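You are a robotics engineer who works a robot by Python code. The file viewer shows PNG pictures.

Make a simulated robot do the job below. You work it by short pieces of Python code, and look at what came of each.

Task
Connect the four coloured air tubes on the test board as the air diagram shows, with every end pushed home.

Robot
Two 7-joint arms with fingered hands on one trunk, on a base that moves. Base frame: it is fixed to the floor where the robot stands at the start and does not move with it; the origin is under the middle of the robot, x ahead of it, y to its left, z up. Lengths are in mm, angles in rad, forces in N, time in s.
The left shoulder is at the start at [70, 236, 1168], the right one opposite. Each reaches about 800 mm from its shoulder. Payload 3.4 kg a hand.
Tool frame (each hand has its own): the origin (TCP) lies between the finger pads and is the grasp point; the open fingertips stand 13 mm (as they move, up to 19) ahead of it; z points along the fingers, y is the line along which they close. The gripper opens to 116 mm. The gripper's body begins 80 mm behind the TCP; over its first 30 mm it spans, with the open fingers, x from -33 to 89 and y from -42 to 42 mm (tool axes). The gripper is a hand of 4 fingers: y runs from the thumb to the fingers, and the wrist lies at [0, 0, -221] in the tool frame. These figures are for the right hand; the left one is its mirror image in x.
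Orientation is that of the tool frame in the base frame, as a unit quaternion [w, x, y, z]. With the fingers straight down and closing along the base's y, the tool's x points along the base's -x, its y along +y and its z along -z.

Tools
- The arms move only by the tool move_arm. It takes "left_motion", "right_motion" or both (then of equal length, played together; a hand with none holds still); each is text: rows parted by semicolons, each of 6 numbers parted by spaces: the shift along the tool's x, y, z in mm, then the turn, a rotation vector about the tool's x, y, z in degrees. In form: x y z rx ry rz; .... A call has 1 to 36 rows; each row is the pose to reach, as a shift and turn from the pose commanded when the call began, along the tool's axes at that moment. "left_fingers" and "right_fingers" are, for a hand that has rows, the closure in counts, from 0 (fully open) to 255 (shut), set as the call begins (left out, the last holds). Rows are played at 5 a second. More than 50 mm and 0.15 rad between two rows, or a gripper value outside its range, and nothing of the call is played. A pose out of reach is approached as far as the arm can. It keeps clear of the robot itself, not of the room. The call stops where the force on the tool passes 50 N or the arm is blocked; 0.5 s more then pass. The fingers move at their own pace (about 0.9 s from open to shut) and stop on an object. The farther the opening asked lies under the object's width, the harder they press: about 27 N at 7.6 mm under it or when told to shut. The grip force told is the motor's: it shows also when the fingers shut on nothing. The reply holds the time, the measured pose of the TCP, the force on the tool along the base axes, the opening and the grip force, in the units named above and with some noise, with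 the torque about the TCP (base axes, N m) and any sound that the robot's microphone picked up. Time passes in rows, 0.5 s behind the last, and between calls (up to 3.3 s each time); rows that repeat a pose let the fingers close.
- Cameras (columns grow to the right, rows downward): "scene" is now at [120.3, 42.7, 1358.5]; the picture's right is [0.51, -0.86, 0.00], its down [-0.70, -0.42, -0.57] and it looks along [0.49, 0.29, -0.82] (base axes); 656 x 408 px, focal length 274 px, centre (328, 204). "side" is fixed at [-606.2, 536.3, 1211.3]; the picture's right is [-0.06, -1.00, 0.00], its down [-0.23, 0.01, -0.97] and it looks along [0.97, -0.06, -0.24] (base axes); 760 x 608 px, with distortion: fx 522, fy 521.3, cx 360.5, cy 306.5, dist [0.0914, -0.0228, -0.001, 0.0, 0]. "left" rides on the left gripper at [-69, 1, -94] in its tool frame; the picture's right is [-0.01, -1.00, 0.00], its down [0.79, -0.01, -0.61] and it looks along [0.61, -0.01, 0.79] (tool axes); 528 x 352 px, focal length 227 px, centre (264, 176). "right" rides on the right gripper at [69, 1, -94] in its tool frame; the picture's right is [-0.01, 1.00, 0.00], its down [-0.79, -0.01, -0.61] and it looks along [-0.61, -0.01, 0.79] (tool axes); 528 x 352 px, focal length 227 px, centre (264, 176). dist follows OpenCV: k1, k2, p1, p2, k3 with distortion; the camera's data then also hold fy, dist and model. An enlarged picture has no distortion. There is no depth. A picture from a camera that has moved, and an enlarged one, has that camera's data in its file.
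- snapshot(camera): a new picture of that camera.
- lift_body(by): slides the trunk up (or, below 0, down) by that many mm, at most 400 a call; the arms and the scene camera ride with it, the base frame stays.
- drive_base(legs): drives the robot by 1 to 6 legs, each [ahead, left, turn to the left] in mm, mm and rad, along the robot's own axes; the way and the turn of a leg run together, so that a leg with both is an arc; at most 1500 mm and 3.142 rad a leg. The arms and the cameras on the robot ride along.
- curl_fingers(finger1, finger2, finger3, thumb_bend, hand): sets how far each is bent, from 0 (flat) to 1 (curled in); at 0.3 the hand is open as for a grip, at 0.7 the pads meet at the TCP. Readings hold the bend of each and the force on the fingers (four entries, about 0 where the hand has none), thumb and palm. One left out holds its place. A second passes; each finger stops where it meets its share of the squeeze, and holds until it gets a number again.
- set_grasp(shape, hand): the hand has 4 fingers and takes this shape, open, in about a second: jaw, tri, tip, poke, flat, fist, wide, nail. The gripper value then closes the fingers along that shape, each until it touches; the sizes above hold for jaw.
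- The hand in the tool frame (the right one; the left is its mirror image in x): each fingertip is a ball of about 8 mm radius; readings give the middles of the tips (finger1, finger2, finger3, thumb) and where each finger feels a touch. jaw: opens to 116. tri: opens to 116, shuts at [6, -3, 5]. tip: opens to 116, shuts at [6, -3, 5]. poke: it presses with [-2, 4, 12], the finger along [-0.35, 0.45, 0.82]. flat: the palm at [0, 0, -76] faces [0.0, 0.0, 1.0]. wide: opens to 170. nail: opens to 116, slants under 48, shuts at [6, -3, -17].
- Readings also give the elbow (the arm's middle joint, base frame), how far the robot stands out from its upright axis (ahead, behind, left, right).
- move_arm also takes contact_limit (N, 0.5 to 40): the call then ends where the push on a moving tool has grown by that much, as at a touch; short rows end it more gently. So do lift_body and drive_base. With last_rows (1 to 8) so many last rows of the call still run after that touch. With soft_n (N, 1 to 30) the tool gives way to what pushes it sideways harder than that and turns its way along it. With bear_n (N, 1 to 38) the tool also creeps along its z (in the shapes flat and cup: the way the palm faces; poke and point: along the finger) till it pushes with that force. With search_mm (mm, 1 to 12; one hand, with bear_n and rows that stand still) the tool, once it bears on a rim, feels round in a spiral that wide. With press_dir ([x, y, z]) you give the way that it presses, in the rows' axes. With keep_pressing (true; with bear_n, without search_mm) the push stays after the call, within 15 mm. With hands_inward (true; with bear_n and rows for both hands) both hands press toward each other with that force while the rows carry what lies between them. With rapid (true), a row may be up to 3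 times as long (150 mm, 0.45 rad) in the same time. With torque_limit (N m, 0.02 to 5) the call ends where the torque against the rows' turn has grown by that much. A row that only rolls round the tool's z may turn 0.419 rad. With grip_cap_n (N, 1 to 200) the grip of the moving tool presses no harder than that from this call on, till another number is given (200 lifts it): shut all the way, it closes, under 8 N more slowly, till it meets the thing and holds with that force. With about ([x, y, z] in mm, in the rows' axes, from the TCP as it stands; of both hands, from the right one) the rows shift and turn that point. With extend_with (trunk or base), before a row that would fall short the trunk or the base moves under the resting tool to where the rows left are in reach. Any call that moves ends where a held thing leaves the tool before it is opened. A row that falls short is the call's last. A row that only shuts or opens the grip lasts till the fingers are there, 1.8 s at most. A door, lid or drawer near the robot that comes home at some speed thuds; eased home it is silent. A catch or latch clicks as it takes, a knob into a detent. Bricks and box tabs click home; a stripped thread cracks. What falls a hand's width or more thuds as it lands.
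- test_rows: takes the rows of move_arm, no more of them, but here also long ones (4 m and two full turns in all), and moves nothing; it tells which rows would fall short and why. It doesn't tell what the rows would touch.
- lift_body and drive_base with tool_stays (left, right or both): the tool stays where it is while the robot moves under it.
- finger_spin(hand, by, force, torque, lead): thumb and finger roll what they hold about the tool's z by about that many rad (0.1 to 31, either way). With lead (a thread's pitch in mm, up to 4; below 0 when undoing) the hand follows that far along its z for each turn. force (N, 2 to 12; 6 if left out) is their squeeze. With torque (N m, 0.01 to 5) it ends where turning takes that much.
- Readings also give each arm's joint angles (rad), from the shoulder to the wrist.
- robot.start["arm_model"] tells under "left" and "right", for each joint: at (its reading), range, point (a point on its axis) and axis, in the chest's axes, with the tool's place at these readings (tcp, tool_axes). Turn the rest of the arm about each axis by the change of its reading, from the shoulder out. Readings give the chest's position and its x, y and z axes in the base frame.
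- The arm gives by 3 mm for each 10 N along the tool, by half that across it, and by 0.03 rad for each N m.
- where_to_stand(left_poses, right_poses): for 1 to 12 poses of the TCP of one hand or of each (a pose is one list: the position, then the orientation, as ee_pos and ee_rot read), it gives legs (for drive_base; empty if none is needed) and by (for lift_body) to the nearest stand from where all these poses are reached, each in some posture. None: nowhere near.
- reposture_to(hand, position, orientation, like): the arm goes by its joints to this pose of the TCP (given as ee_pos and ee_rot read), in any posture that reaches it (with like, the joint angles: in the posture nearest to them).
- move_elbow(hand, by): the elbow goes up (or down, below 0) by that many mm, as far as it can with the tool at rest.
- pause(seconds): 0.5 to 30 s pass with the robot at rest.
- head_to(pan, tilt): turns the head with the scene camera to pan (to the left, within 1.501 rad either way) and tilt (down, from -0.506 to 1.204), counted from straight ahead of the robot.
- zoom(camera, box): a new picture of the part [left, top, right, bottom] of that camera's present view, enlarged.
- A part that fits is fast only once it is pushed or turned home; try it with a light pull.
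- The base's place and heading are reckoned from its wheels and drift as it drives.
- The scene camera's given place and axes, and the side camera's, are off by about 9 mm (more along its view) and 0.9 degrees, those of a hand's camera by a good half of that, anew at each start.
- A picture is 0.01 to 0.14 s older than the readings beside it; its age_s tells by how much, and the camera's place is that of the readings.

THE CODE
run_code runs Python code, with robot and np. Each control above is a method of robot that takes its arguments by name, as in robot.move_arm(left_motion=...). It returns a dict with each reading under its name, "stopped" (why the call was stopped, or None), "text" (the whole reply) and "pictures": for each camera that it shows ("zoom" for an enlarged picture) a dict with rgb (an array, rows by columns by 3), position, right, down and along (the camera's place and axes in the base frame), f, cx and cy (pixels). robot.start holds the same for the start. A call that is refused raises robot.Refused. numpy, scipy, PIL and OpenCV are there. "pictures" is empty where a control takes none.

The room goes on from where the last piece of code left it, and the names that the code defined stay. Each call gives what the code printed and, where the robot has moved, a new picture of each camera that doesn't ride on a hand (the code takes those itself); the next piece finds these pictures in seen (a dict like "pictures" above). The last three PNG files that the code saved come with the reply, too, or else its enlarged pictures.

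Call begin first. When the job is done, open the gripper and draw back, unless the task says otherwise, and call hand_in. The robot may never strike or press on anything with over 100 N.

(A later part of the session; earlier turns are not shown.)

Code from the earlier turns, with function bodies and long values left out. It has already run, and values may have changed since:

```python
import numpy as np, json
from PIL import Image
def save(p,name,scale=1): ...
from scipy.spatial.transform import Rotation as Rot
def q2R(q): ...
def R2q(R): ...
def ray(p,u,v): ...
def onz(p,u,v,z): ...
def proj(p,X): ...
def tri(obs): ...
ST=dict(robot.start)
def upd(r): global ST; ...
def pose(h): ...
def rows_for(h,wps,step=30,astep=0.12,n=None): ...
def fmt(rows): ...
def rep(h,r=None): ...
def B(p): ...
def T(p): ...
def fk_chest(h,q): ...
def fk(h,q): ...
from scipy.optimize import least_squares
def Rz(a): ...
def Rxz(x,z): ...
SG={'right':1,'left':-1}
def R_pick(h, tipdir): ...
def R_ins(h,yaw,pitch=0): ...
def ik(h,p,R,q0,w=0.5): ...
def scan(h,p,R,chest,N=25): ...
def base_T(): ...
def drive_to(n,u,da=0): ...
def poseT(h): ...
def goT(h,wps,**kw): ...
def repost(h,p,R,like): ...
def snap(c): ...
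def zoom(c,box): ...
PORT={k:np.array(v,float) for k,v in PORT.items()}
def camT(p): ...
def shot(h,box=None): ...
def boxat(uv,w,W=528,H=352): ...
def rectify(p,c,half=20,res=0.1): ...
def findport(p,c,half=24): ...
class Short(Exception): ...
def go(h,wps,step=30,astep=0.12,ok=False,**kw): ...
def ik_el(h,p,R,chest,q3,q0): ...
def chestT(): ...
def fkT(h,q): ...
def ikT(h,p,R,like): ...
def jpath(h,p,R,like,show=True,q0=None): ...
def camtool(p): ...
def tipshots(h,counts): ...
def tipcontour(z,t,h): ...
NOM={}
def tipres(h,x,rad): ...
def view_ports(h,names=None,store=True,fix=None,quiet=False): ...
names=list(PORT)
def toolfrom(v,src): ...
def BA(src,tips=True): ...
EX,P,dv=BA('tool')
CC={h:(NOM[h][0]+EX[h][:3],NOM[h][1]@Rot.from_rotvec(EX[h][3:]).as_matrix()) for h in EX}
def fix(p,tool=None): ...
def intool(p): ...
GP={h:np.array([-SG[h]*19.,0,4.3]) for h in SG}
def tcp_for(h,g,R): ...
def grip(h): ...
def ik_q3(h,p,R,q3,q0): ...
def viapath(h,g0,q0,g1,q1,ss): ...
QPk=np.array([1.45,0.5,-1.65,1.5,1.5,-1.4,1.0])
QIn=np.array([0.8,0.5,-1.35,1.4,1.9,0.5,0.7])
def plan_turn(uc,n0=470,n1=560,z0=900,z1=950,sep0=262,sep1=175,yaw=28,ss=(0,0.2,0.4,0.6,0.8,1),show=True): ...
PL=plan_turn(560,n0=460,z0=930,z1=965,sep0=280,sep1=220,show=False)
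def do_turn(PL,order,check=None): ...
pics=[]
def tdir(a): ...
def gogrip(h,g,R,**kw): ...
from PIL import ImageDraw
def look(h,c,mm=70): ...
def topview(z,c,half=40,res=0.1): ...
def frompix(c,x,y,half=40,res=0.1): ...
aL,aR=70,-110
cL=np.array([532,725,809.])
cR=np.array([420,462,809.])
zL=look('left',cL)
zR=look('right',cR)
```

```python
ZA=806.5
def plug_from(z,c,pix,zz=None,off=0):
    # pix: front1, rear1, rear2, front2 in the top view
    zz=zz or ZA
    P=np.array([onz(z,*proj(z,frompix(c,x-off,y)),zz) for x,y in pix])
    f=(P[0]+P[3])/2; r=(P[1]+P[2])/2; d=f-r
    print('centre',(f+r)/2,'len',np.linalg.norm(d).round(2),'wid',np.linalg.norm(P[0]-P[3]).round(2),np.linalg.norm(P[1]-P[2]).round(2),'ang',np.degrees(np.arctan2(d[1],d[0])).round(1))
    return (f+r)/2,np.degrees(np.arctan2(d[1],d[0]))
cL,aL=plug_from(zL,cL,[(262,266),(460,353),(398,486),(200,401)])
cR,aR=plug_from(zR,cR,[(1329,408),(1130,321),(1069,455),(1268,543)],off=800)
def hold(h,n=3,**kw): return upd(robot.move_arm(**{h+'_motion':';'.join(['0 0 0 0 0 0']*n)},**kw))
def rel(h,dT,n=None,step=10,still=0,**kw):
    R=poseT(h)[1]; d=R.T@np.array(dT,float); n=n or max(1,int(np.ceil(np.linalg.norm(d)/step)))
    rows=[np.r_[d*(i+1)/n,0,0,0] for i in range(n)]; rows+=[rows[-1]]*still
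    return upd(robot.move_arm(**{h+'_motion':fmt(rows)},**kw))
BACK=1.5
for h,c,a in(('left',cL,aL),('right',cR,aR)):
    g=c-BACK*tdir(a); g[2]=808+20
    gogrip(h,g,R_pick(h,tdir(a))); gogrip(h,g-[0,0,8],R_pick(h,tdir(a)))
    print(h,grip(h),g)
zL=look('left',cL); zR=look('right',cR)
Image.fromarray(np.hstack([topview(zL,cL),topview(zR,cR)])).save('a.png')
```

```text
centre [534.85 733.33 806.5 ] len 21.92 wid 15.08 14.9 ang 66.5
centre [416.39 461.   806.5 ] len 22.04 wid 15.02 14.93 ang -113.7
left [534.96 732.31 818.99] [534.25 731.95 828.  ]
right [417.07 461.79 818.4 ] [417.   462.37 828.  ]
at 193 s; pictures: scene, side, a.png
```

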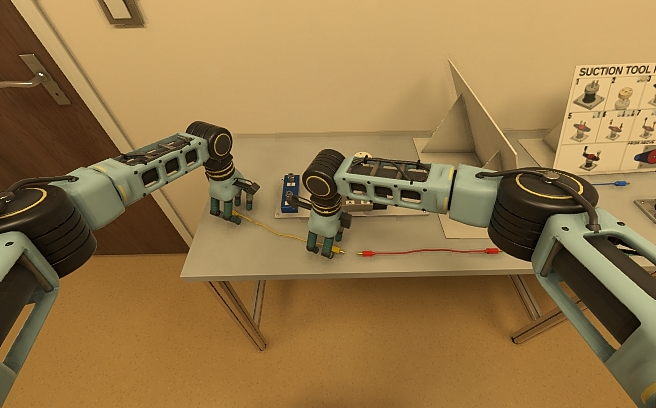

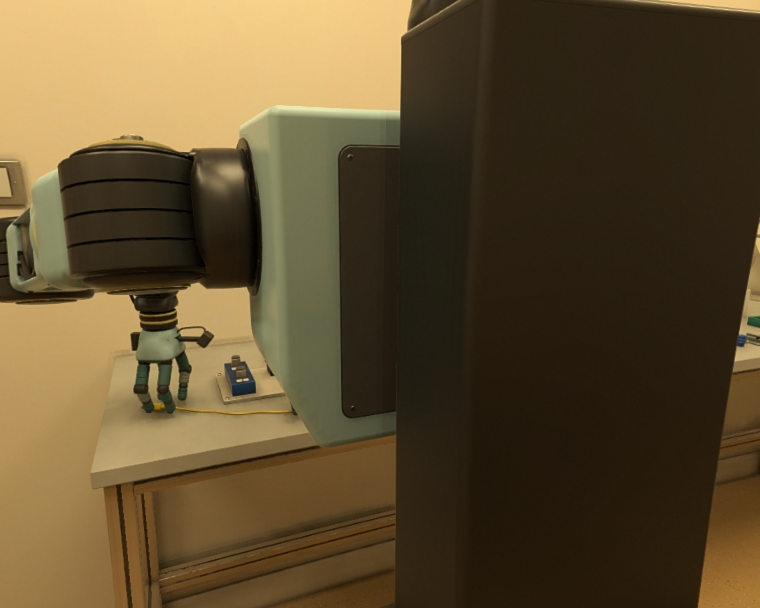

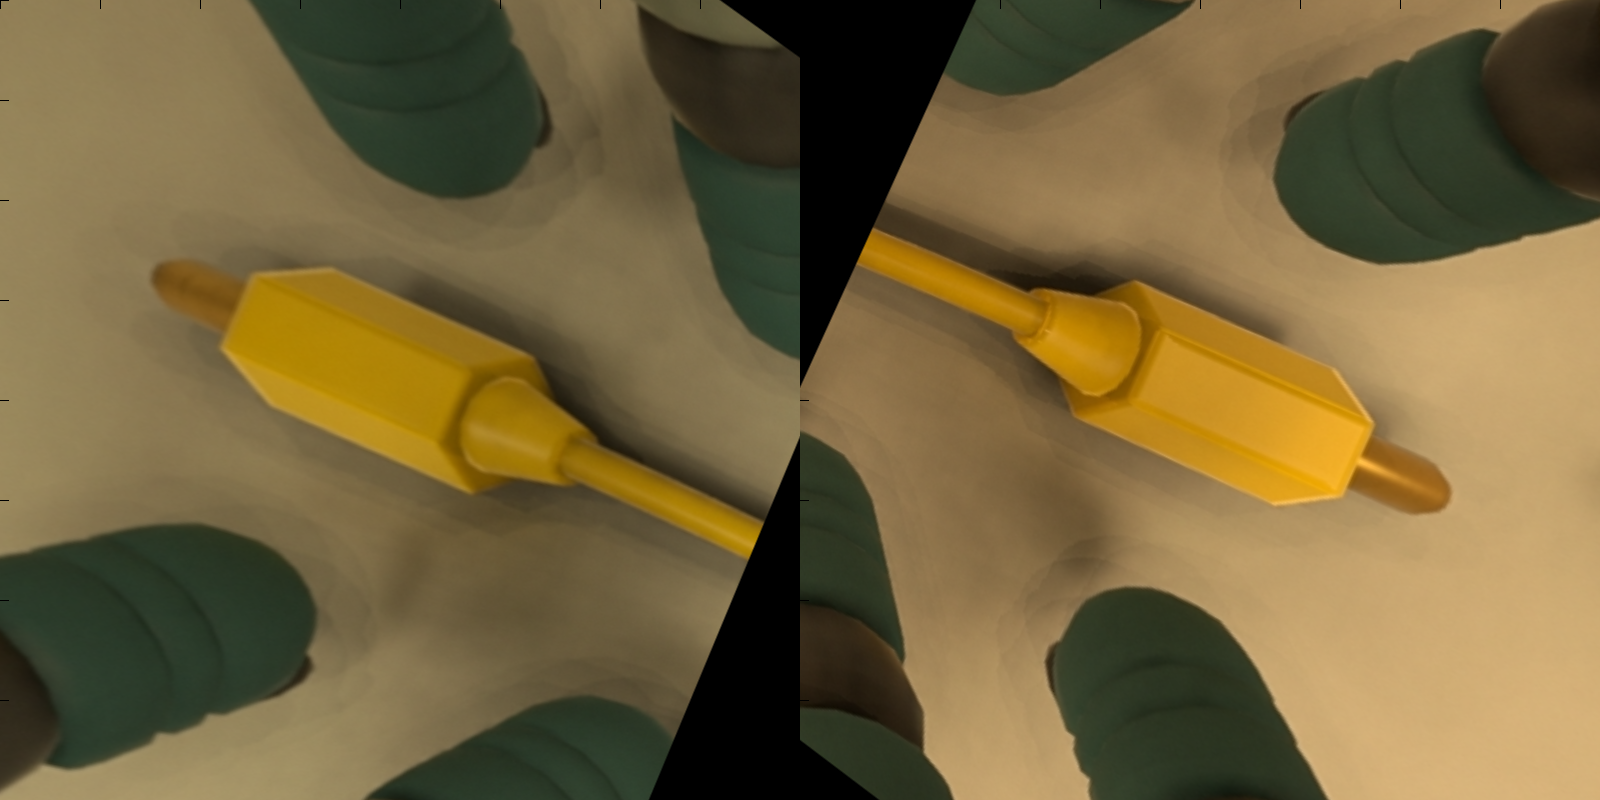

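```python
cL,aL=plug_from(zL,cL,[(333,268),(536,358),(474,493),(272,405)])
cR,aR=plug_from(zR,cR,[(1336,369),(1136,282),(1076,416),(1276,505)],off=800)
def forces(h): return T(ST[h+'_contact_force'])
def meanF(h,s=0.6):
    upd(robot.pause(seconds=s)); return T(ST[h+'_mean force'])
for h,c,a in(('left',cL,aL),('right',cR,aR)):
    hold(h,3,**{h+'_fingers':203})
    g=c-BACK*tdir(a); d=g-grip(h); d[2]=-5; rel(h,d)
    print(h,'F0',meanF(h),grip(h))
    r=rel(h,[0,0,-10],n=14,contact_limit=2.0)
    print(h,r['stopped'],grip(h),meanF(h),ST[h+'_finger forces'],ST[h+'_fingertips'],ST[h+'_gripper_width'])
print(r['text'])
```

```text
centre [536.75 732.95 806.5 ] len 22.12 wid 15.0 14.86 ang 66.3
centre [417.09 460.4  806.5 ] len 21.85 wid 14.86 14.68 ang -113.7
left F0 [0.35 0.05 0.06] [537.39 732.69 815.09]
left stopped in row 10 (left hand): the force on the tool changed by as much as was asked; the commanded pose now lies on the row's line, as far along as the tool got [534.88 731.08 809.19] [0.08 0.03 0.27] [0.0, 0.1, 0.1, 0.0, 0.1, 0.0] [[-18.6, 20.7, 3.4], [18.7, 20.4, 4.6], [18.4, -19.8, 5.1], [-19.7, -19.6, 4.4]] 23.5
right F0 [ 0.07 -0.2  -0.04] [417.34 462.   813.15]
right stopped in row 10 (right hand): the force on the tool changed by as much as was asked; the commanded pose now lies on the row's line, as far along as the tool got [417.89 462.05 808.9 ] [ 0.15 -0.06  0.13] [0.6, 0.1, 0.0, 0.0, 0.3, 0.0] [[18.9, 19.9, 5.6], [-19.1, 19.3, 4.1], [-18.6, -18.4, 3.6], [18.6, -19.7, 4.6]] 24.5
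time_s: 204.0
left_ee_pos: [284.3, 840.7, 813.5]
left_ee_rot: [-0.001, 0.742, 0.67, -0.003]
left_contact_force: [-0.2, -0.8, 0.8]
left_moment: [0.0, -0.01, -0.01]
left_gripper_width: 23.5
left_finger_force: 0.1
left_shape: jaw
left_bend: [0.62, 0.62, 0.62, 0.62]
left_finger forces: [0.0, 0.1, 0.1, 0.0, 0.1, 0.0]
left_fingertips: [[-18.6, 20.7, 3.4], [18.7, 20.4, 4.6], [18.4, -19.8, 5.1], [-19.7, -19.6, 4.4]]
left_joint angles: [1.321, 0.487, -1.592, 0.915, 1.477, -1.33, 0.021]
left_elbow: [-10.3, 848.3, 1116.1]
right_ee_pos: [259.0, 586.4, 813.2]
right_ee_rot: [0.0, 0.743, 0.669, 0.0]
right_contact_force: [0.9, -0.1, 0.3]
right_moment: [-0.01, -0.01, 0.01]
right_gripper_width: 24.5
right_finger_force: 0.1
right_shape: jaw
right_bend: [0.62, 0.62, 0.62, 0.62]
right_finger forces: [0.0, 0.0, 0.0, 0.1, 0.0, 0.0]
right_fingertips: [[18.9, 19.9, 5.6], [-19.1, 19.3, 4.1], [-18.6, -18.4, 3.6], [18.6, -19.7, 4.6]]
right_joint angles: [1.328, 0.152, -1.684, 1.241, 1.386, -1.351, 1.543]
right_elbow: [190.5, 296.7, 1110.6]
right joints allow a turn about the tool's z of: [1.396, -4.538]
trunk travel left (down, up): [-684.0, 256.0]
robot x, y, heading: [-210.9, 425.5, 0.315]
stands out: [662.0, 263.0, 401.0, 315.0]
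chest position: [-203.8, 429.1, 1177.5]
chest axes: [[0.9505, 0.3107, -0.0036], [-0.3107, 0.9505, -0.0007], [0.0032, 0.0018, 1.0]]
head pan, tilt: [-0.002, 0.848]
stopped in row 10 (right hand): the force on the tool changed by as much as was asked; the commanded pose now lies on the row's line, as far along as the tool got
at 205 s; pictures: scene, side
```

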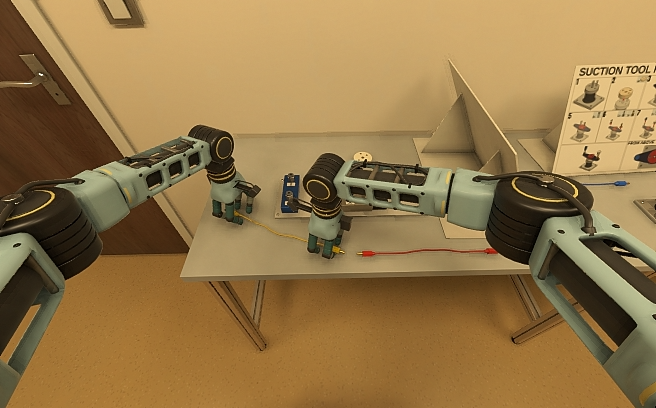

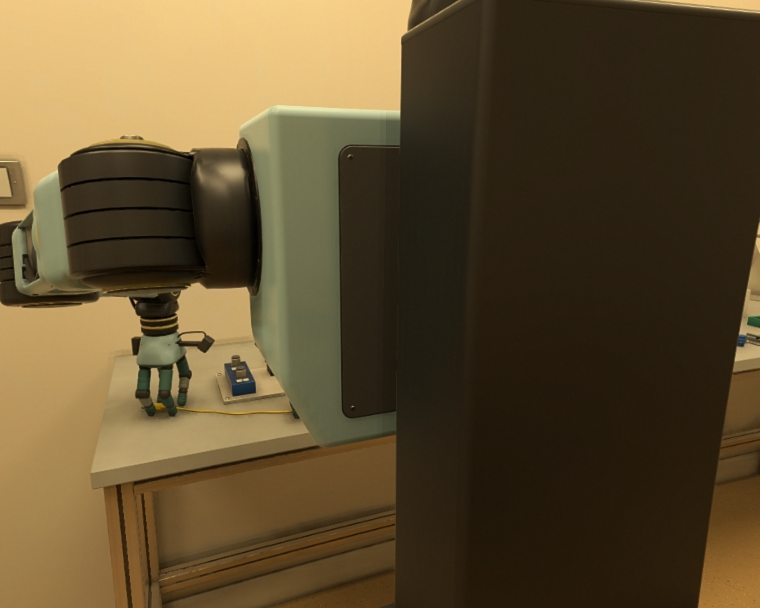

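```python
def inhand(h,w=132):
    p=intool(shot(h)); c=GP[h]+[-SG[h]*4,0,2]
    return shot(h,boxat(proj(p,c),w))
b4={h:inhand(h) for h in SG}
for h in('left','right'):
    hold(h,4,**{h+'_fingers':222})
    hold(h,5,**{h+'_fingers':240})
    print(h,ST[h+'_gripper_width'],ST[h+'_finger_force'],ST[h+'_finger forces'],ST[h+'_fingertips'],forces(h))
af={h:inhand(h) for h in SG}
def grid(rows,name,scale=1.5):
    im=Image.fromarray(np.vstack([np.hstack([x['rgb'] if isinstance(x,dict) else x for x in r]) for r in rows]))
    im.resize((int(im.width*scale),int(im.height*scale)),Image.LANCZOS).save(name)
grid([[b4['left'],b4['right']],[af['left'],af['right']]],'a.png')
```

```text
left 8.8 4.9 [0.1, 4.0, 4.0, 0.1, 0.1, 0.1] [[-19.1, 6.3, 1.9], [19.0, 12.8, 3.7], [18.9, -11.4, 3.9], [-18.6, -8.4, 3.9]] [ 0.67 -0.85  2.4 ]
right 10.9 4.8 [0.1, 3.6, 3.9, 0.0, 0.0, 0.0] [[18.6, 6.1, 1.9], [-18.6, 12.0, 3.1], [-18.7, -12.2, 2.3], [17.7, -9.3, 3.0]] [ 0.13 -0.25  2.4 ]
at 210 s; pictures: scene, side, a.png
```

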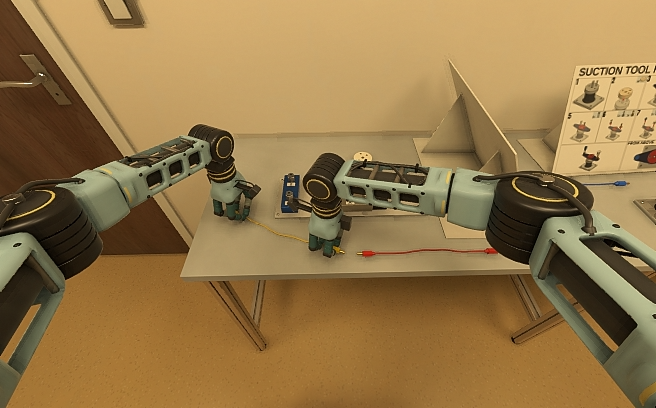

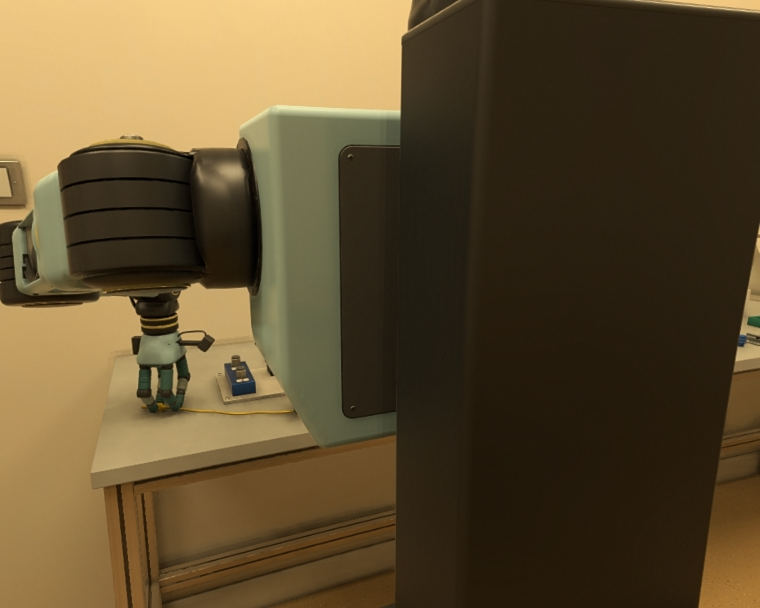

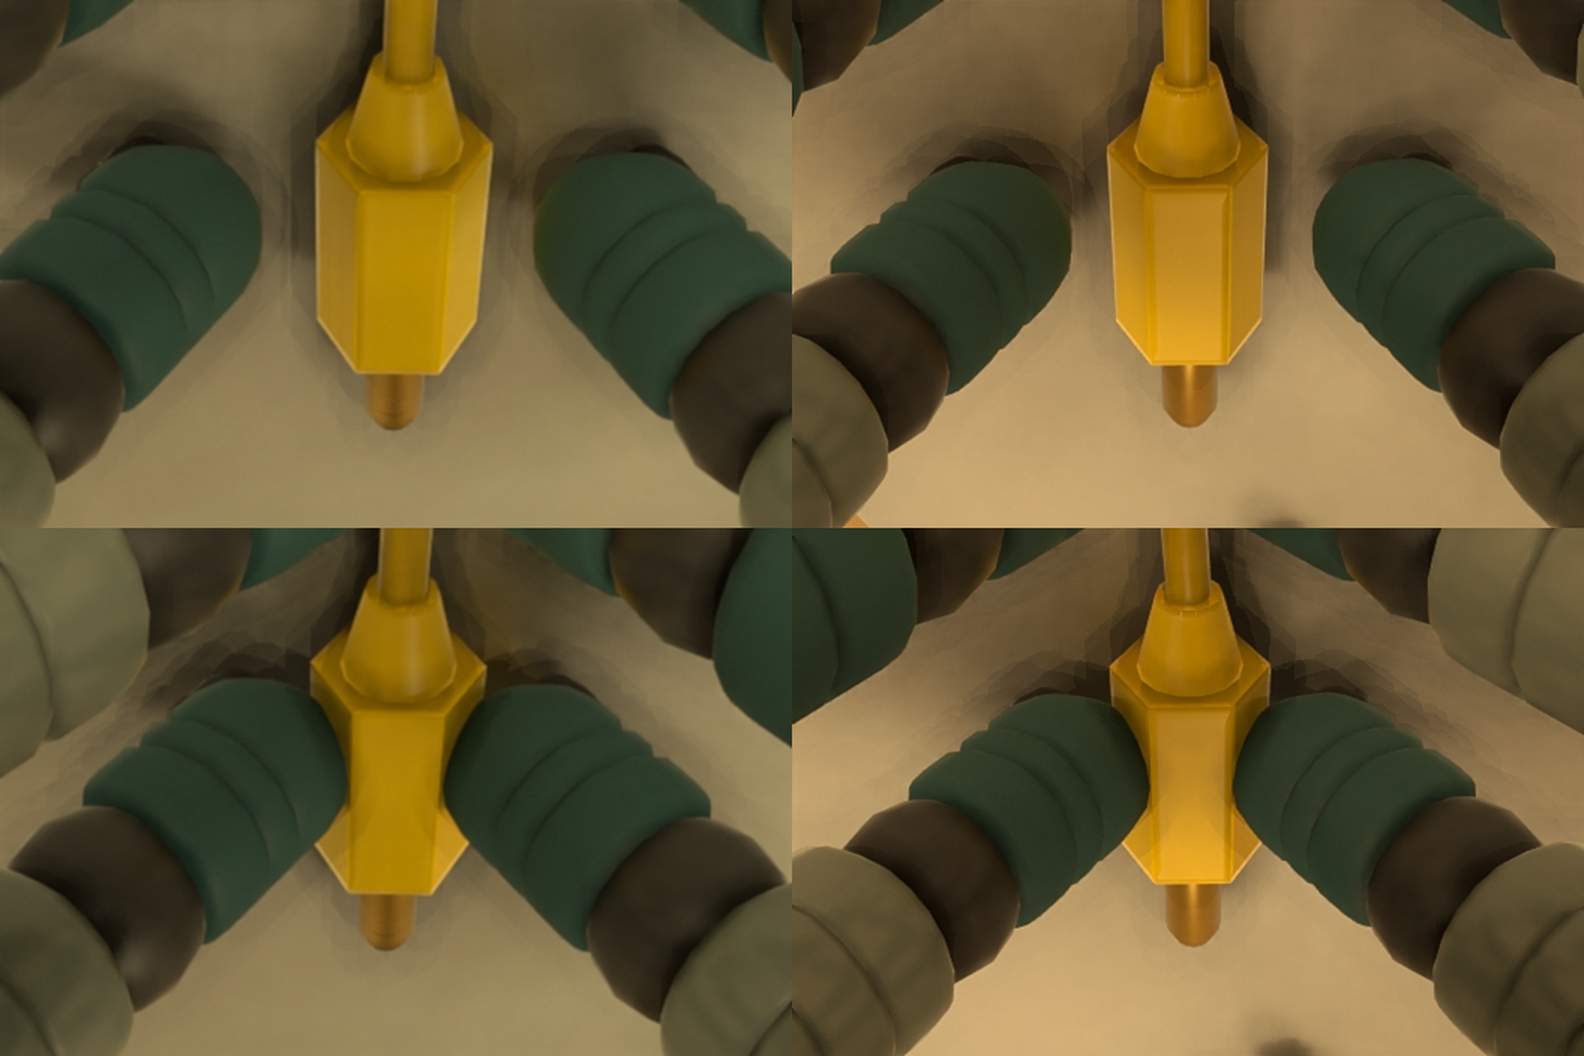

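```python
def gstate(h): print(h,'w',ST[h+'_gripper_width'],'gf',ST[h+'_finger_force'],ST[h+'_finger forces'],ST[h+'_fingertips'],'F',forces(h),'grip',grip(h))
for h in('left','right'):
    hold(h,5,**{h+'_fingers':255}); gstate(h)
b4={h:inhand(h) for h in SG}
for h in('left','right'):
    rel(h,[0,0,8],n=4,still=2); gstate(h); print(ST['stopped'])
upd(robot.pause(seconds=3))
af={h:inhand(h) for h in SG}
grid([[b4['left'],b4['right']],[af['left'],af['right']]],'a.png')
save(zoom('side',[125,365,205,429]),'b.png')
```

```text
left w 8.7 gf 5.4 [0.1, 3.6, 3.6, 0.0, 0.1, 0.1] [[-19.1, 6.3, 1.9], [19.0, 12.8, 3.7], [18.9, -11.4, 3.9], [-18.6, -8.4, 3.9]] F [-0.04  0.85  1.5 ] grip [536.49 731.3  810.49]
right w 10.9 gf 5.3 [0.0, 3.6, 3.9, 0.0, 0.0, 0.1] [[18.6, 6.1, 1.9], [-18.6, 12.0, 3.1], [-18.7, -12.2, 2.3], [17.7, -9.3, 3.0]] F [-0.04  0.85  1.8 ] grip [415.69 462.42 810.65]
left w 8.7 gf 4.7 [0.1, 3.2, 3.1, 0.1, 0.1, 0.0] [[-19.1, 6.3, 1.9], [19.0, 12.8, 3.7], [19.2, -11.1, 4.0], [-18.6, -8.4, 3.9]] F [ 0.03  0.1  -0.7 ] grip [535.49 732.04 819.29]
None
right w 10.8 gf 5.1 [0.0, 2.5, 2.7, 0.1, 0.0, 0.0] [[18.6, 6.1, 1.9], [-18.6, 12.0, 3.1], [-18.7, -12.2, 2.3], [17.7, -9.3, 3.0]] F [-0.79 -0.17  0.9 ] grip [416.91 460.98 814.35]
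stopped in row 5 (left hand): the held thing left the tool; the commanded pose is now the measured one
at 219 s; pictures: scene, side, a.png, b.png
```

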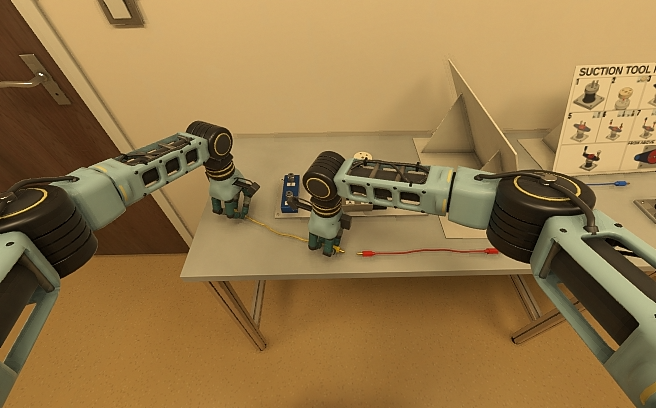

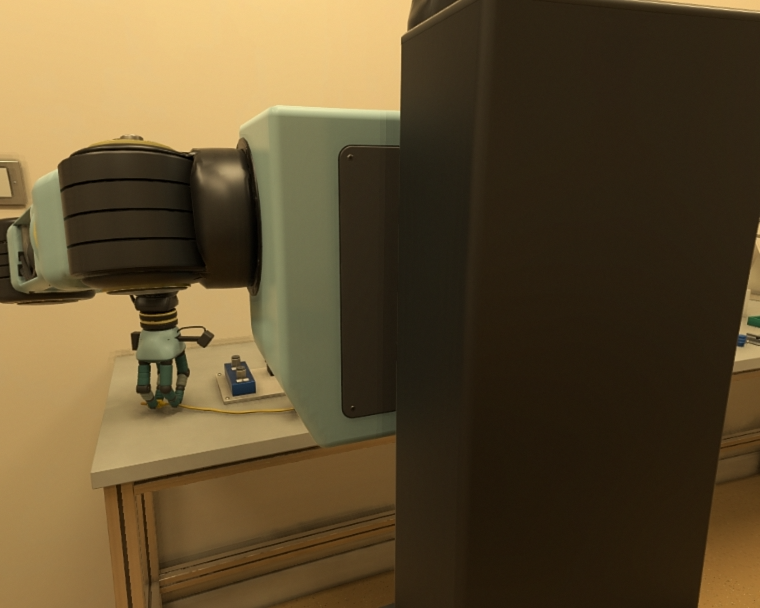

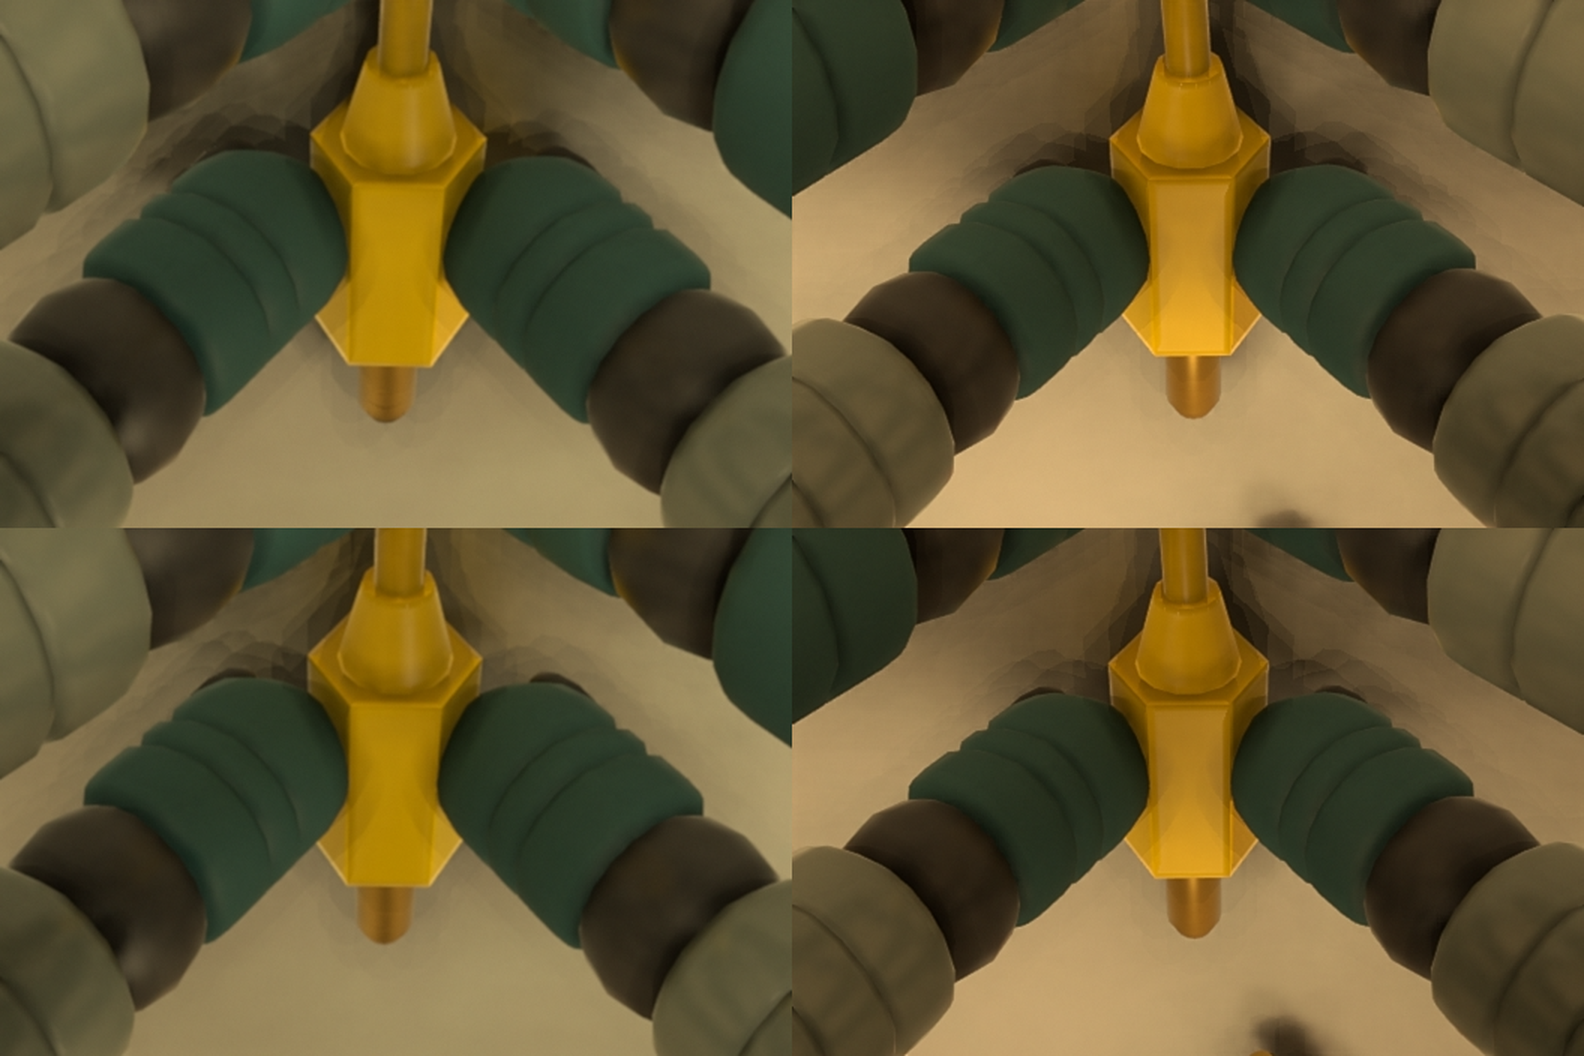

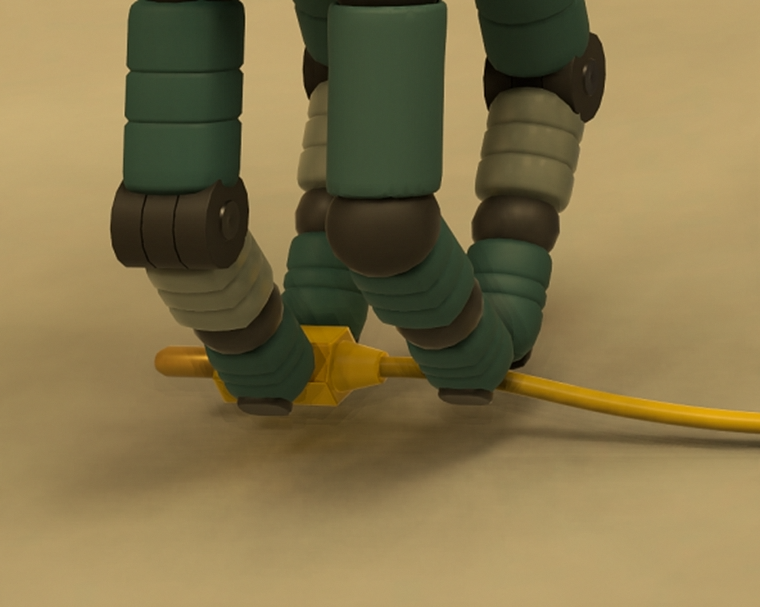

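```python
for h in('left','right'):
    d=810.5-grip(h)[2]
    r=rel(h,[0,0,d],n=8,contact_limit=2.0); print(r['stopped']); gstate(h)
    hold(h,4,**{h+'_fingers':190})
    rel(h,[0,0,30])
zL=look('left',cL); zR=look('right',cR)
Image.fromarray(np.hstack([topview(zL,cL),topview(zR,cR)])).save('a.png')
upd(robot.set_grasp(shape='nail',hand='left')); hold('left',6,left_fingers=200); gstate('left')
save(zoom('side',[110,330,230,426]),'b.png')
```

```text
None
left w 7.9 gf 4.9 [0.1, 4.4, 4.1, 0.0, 0.0, 0.1] [[-19.1, 6.3, 1.9], [19.0, 12.8, 3.7], [19.2, -11.1, 4.0], [-18.6, -8.4, 3.9]] F [0.28 0.54 1.4 ] grip [535.   731.67 810.52]
None
right w 10.3 gf 4.7 [0.0, 2.5, 2.8, 0.1, 0.1, 0.0] [[18.6, 6.1, 1.9], [-18.6, 12.0, 3.1], [-19.3, -10.5, 3.1], [17.7, -9.3, 3.0]] F [ 0.03 -0.22 -0.4 ] grip [416.23 462.46 811.85]
left w 25.0 gf 0.1 [0.0, 0.1, 0.0, 0.1, 0.0, 0.0] [[-18.7, 19.6, -17.4], [19.8, 20.5, -16.4], [19.7, -20.5, -17.3], [-18.9, -21.1, -16.5]] F [ 0.32 -0.63  0.4 ] grip [534.27 731.69 839.02]
at 235 s; pictures: scene, side, a.png, b.png
```

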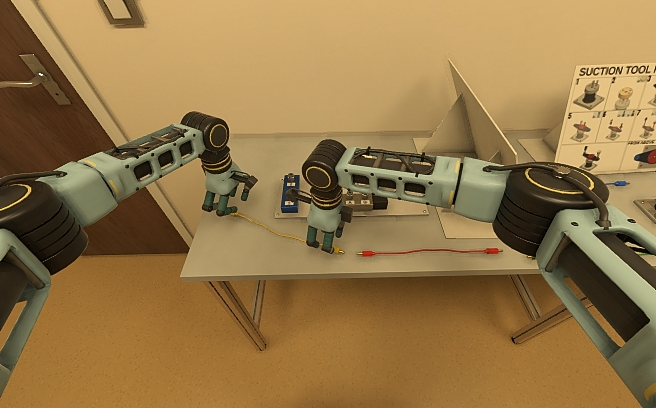

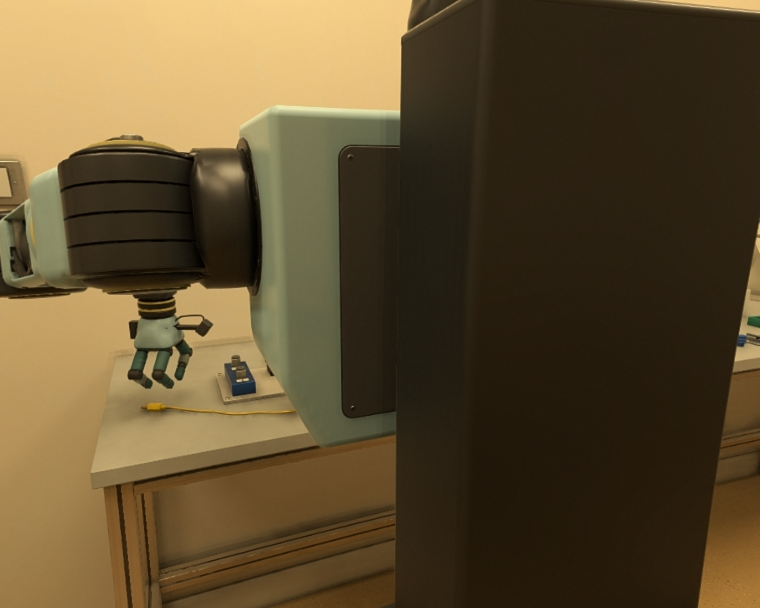

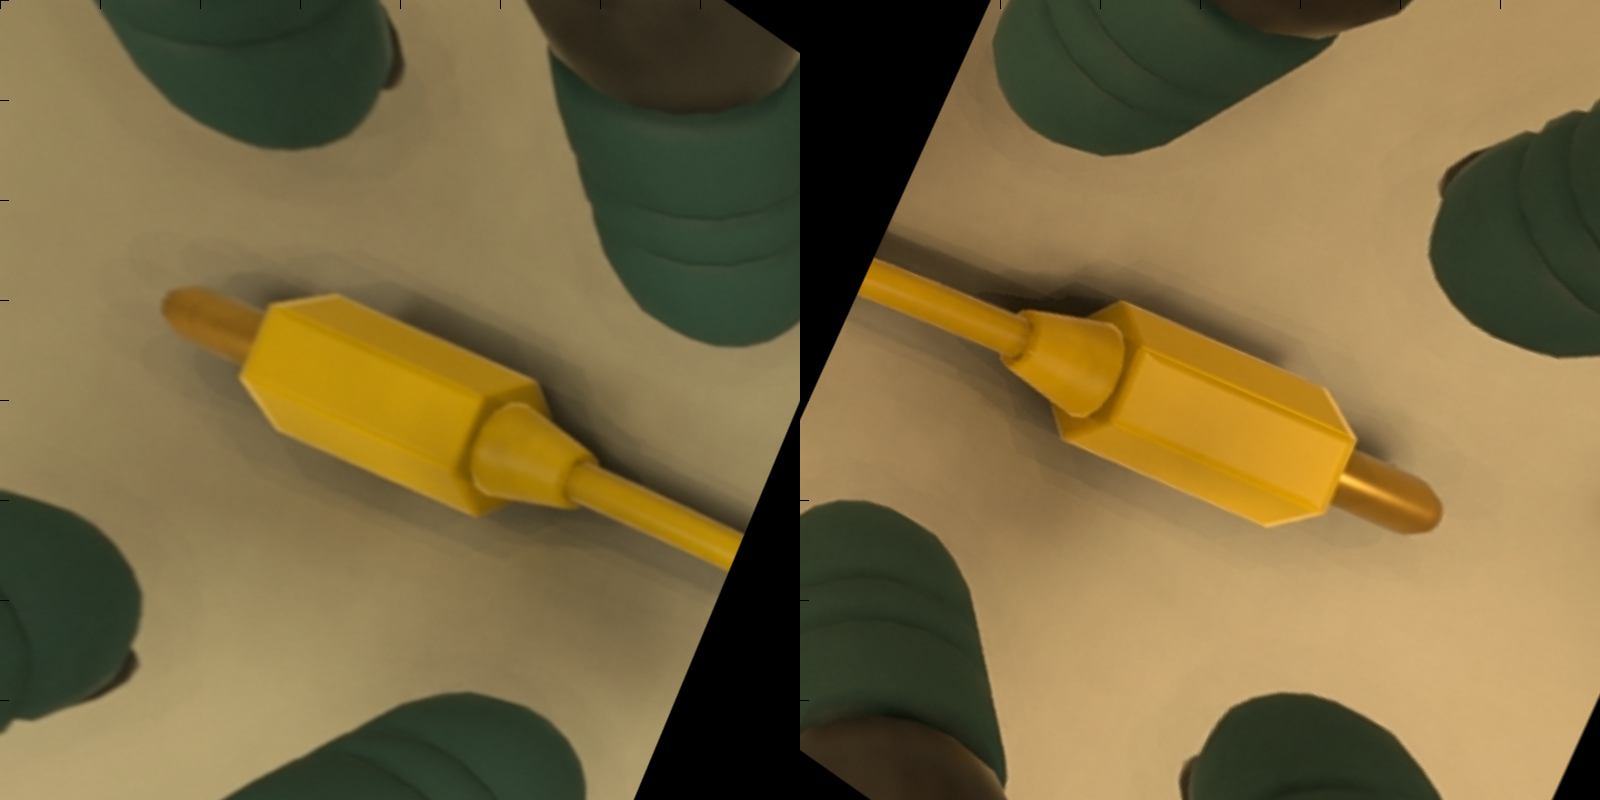

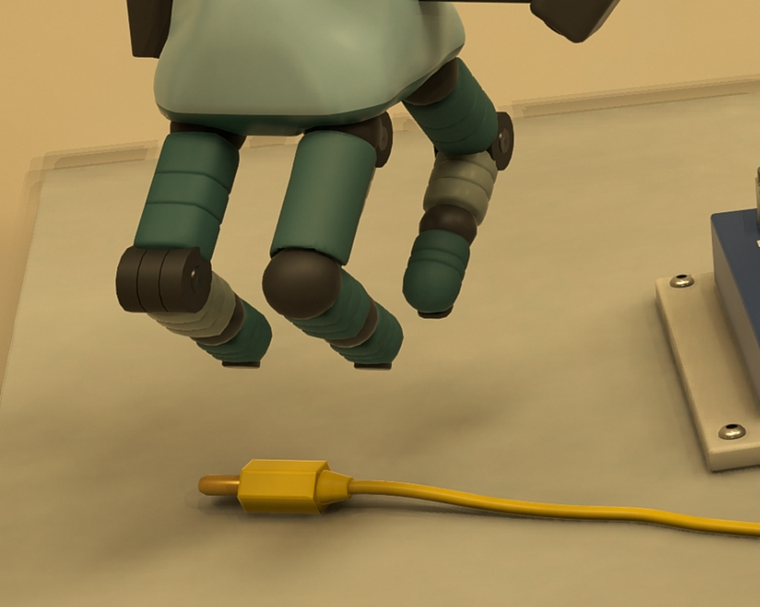

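```python
cL,aL=plug_from(zL,cL,[(336,294),(538,382),(477,517),(277,429)])
cR,aR=plug_from(zR,cR,[(1324,389),(1123,301),(1063,438),(1266,526)],off=800)
GP['left']=np.array([19.,0,-17.])
h='left'; g=cL-1.0*tdir(aL); g[2]=825
gogrip(h,g,R_pick(h,tdir(aL))); g[2]=815; gogrip(h,g,R_pick(h,tdir(aL)))
r=rel(h,[0,0,-10],n=14,contact_limit=2.0); print(r['stopped']); gstate(h)
a=inhand(h)
r=hold(h,4,bear_n=3); gstate(h)
r=hold(h,8,bear_n=3,grip_cap_n=5,left_fingers=255); gstate(h); print(r['stopped'])
b=inhand(h); s1=zoom('side',[125,375,185,423])
r=hold(h,8,bear_n=3,grip_cap_n=200,left_fingers=255); gstate(h); print(r['stopped'])
c=inhand(h); s2=zoom('side',[125,375,185,423])
grid([[a,b,c]],'a.png',1); grid([[s1,s2]],'b.png',1)
```

```text
centre [536.2  732.25 806.5 ] len 21.94 wid 14.73 14.81 ang 66.4
centre [415.74 461.   806.5 ] len 22.03 wid 14.88 14.96 ang -113.5
stopped in row 10 (left hand): the force on the tool changed by as much as was asked; the commanded pose now lies on the row's line, as far along as the tool got
left w 25.0 gf 0.1 [0.0, 0.3, 0.0, 0.0, 0.1, 0.0] [[-18.7, 19.6, -17.4], [19.8, 20.5, -16.4], [19.7, -20.5, -17.3], [-18.9, -21.1, -16.5]] F [-0.67  0.53  0.3 ] grip [534.45 731.4  808.33]
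left w 25.0 gf 0.0 [0.2, 1.2, 0.2, 0.1, 0.8, 0.0] [[-18.3, 21.0, -17.5], [18.7, 20.2, -17.2], [19.1, -19.5, -17.1], [-18.9, -21.1, -16.5]] F [-0.18 -0.57  2.4 ] grip [534.57 731.59 808.1 ]
left w 1.6 gf 5.0 [0.0, 3.7, 3.9, 0.0, 0.0, 0.1] [[-18.9, 7.5, -16.7], [19.0, 12.9, -17.9], [19.4, -11.9, -17.5], [-18.7, -5.9, -16.8]] F [0.12 0.7  2.6 ] grip [535.79 730.58 808.2 ]
None
left w 1.6 gf 5.6 [0.0, 3.8, 3.9, 0.1, 0.0, 0.1] [[-18.9, 7.5, -16.7], [19.0, 12.9, -17.9], [19.4, -11.9, -17.5], [-18.7, -5.9, -16.8]] F [-0.76  0.24  3.7 ] grip [535.76 730.56 808.23]
None
at 244 s; pictures: scene, side, a.png, b.png
```

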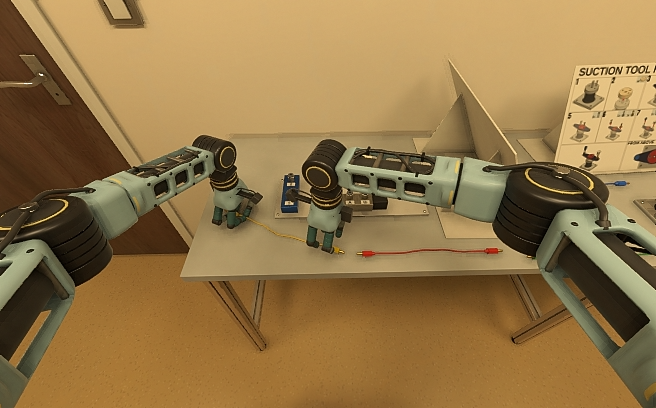

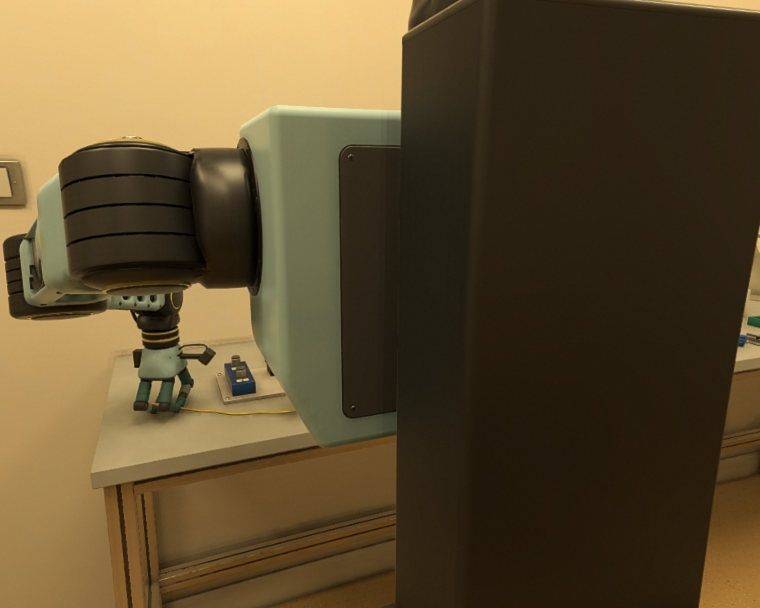

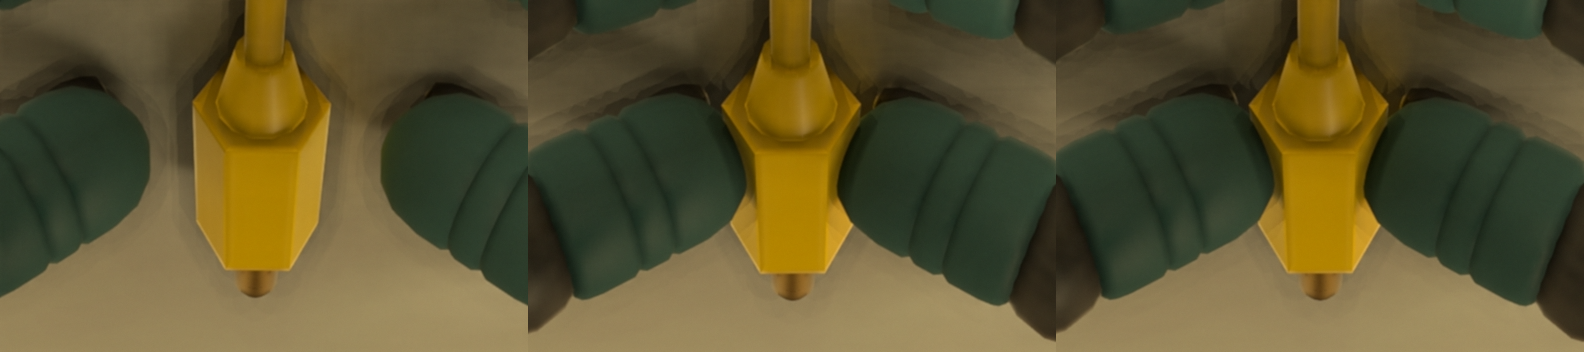

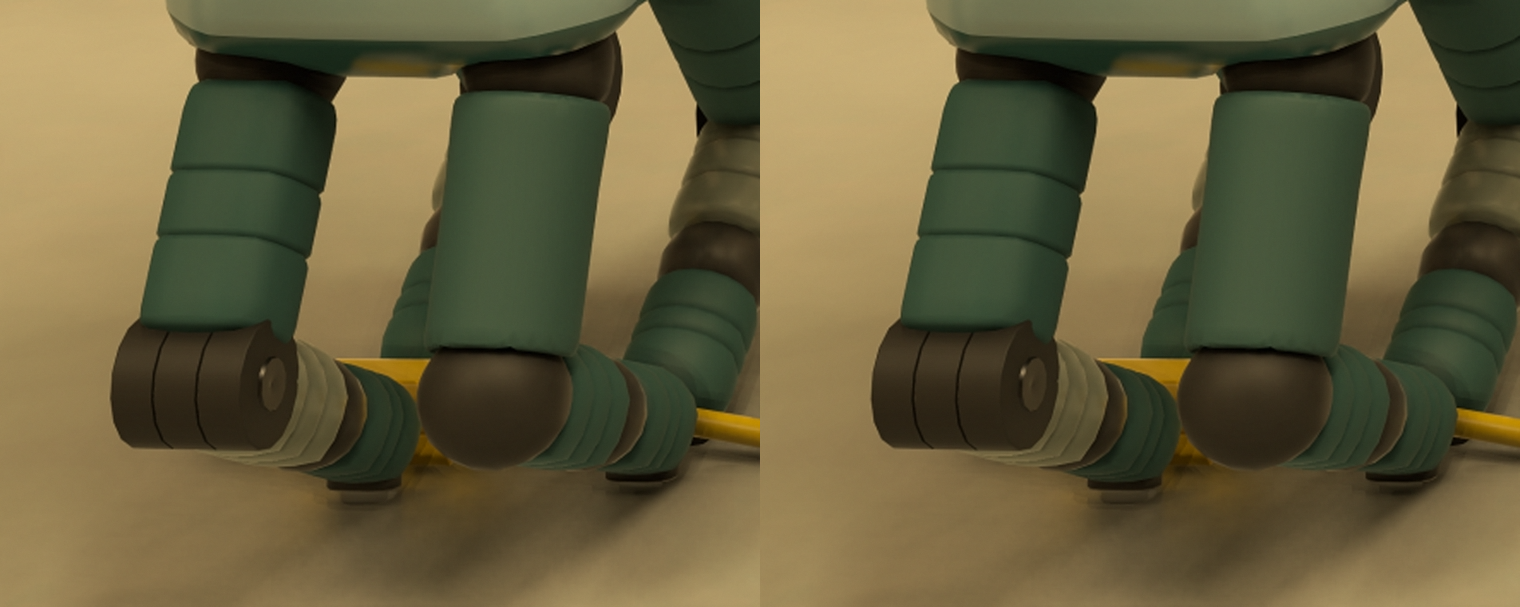

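```python
r=rel(h,[0,0,12],n=3,still=2); gstate(h); print(r['stopped'])
a=inhand(h); s1=zoom('side',[125,375,185,423])
for i in range(3):
    r=upd(robot.pause(seconds=5)); gstate(h); print(r['stopped'])
b=inhand(h)
r=hold(h,8,grip_cap_n=200,left_fingers=255); gstate(h); print(r['stopped'])
c=inhand(h); s2=zoom('side',[125,375,185,423])
grid([[a,b,c]],'a.png',1); grid([[s1,s2]],'b.png',1)
print(r['text'])
```

```text
left w 1.3 gf 5.1 [0.0, 3.2, 3.2, 0.0, 0.0, 0.0] [[-18.9, 7.5, -16.7], [19.0, 12.9, -17.9], [19.8, -11.7, -18.4], [-18.7, -5.9, -16.8]] F [ 0.56  0.45 -0.5 ] grip [533.33 731.99 817.8 ]
None
left w 1.3 gf 4.5 [0.1, 3.2, 3.2, 0.0, 0.1, 0.1] [[-18.9, 7.5, -16.7], [19.0, 12.9, -17.9], [19.8, -11.7, -18.4], [-18.7, -5.9, -16.8]] F [-0.09 -0.29  0.  ] grip [533.34 732.1  817.9 ]
None
left w 1.3 gf 4.9 [0.0, 3.1, 3.2, 0.0, 0.0, 0.0] [[-18.9, 7.5, -16.7], [19.0, 12.9, -17.9], [19.8, -11.7, -18.4], [-18.7, -5.9, -16.8]] F [-0.67  0.21  0.1 ] grip [533.34 732.1  817.9 ]
None
left w 1.3 gf 4.5 [0.1, 3.1, 3.2, 0.1, 0.1, 0.0] [[-18.9, 7.5, -16.7], [19.0, 12.9, -17.9], [19.8, -11.7, -18.4], [-18.7, -5.9, -16.8]] F [-0.7   0.75 -0.5 ] grip [533.34 732.1  817.9 ]
None
left w 1.3 gf 5.4 [0.0, 3.2, 3.2, 0.1, 0.1, 0.0] [[-18.9, 7.5, -16.7], [19.0, 12.9, -17.9], [19.8, -11.7, -18.4], [-18.7, -5.9, -16.8]] F [-0.95 -0.01  0.7 ] grip [533.34 732.1  817.9 ]
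None
time_s: 261.7
left_ee_pos: [282.6, 841.0, 800.9]
left_ee_rot: [-0.001, 0.742, 0.67, -0.001]
left_contact_force: [-0.9, -0.3, 0.7]
left_mean force: [-0.13, -0.15, -0.39]
left_moment: [0.0, 0.03, -0.03]
left_gripper_width: 1.3
left_finger_force: 5.4
left_shape: nail
left_bend: [0.75, 0.72, 0.73, 0.55]
left_finger forces: [0.0, 3.2, 3.2, 0.1, 0.1, 0.0]
left_fingertips: [[-18.9, 7.5, -16.7], [19.0, 12.9, -17.9], [19.8, -11.7, -18.4], [-18.7, -5.9, -16.8]]
left_touch: [-, [18.0, 6.4, -15.1], [19.1, -6.7, -14.9], -]
left_joint angles: [1.279, 0.482, -1.555, 0.904, 1.436, -1.318, 0.017]
left_elbow: [-10.9, 847.9, 1105.7]
right_ee_pos: [256.8, 585.1, 843.3]
right_ee_rot: [0.001, 0.743, 0.669, -0.001]
right_contact_force: [0.4, -0.4, 0.6]
right_mean force: [0.02, -0.05, -0.08]
right_moment: [0.0, 0.0, 0.02]
right_gripper_width: 30.6
right_finger_force: 0.2
right_shape: jaw
right_bend: [0.6, 0.6, 0.6, 0.59]
right_finger forces: [0.1, 0.0, 0.0, 0.0, 0.0, 0.0]
right_fingertips: [[18.4, 22.4, 4.0], [-18.7, 23.3, 4.6], [-18.6, -22.5, 4.2], [17.8, -23.5, 3.6]]
right_joint angles: [1.368, 0.178, -1.646, 1.304, 1.403, -1.41, 1.567]
right_elbow: [193.1, 288.8, 1122.0]
left joints allow a turn about the tool's z of: [2.967, -2.967]
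trunk travel left (down, up): [-684.0, 256.0]
robot x, y, heading: [-210.9, 425.5, 0.315]
stands out: [670.0, 263.0, 400.0, 320.0]
chest position: [-203.2, 430.4, 1178.0]
chest axes: [[0.9505, 0.3107, -0.0036], [-0.3107, 0.9505, -0.0007], [0.0032, 0.0018, 1.0]]
head pan, tilt: [-0.002, 0.848]
at 262 s; pictures: scene, side, a.png, b.png
```

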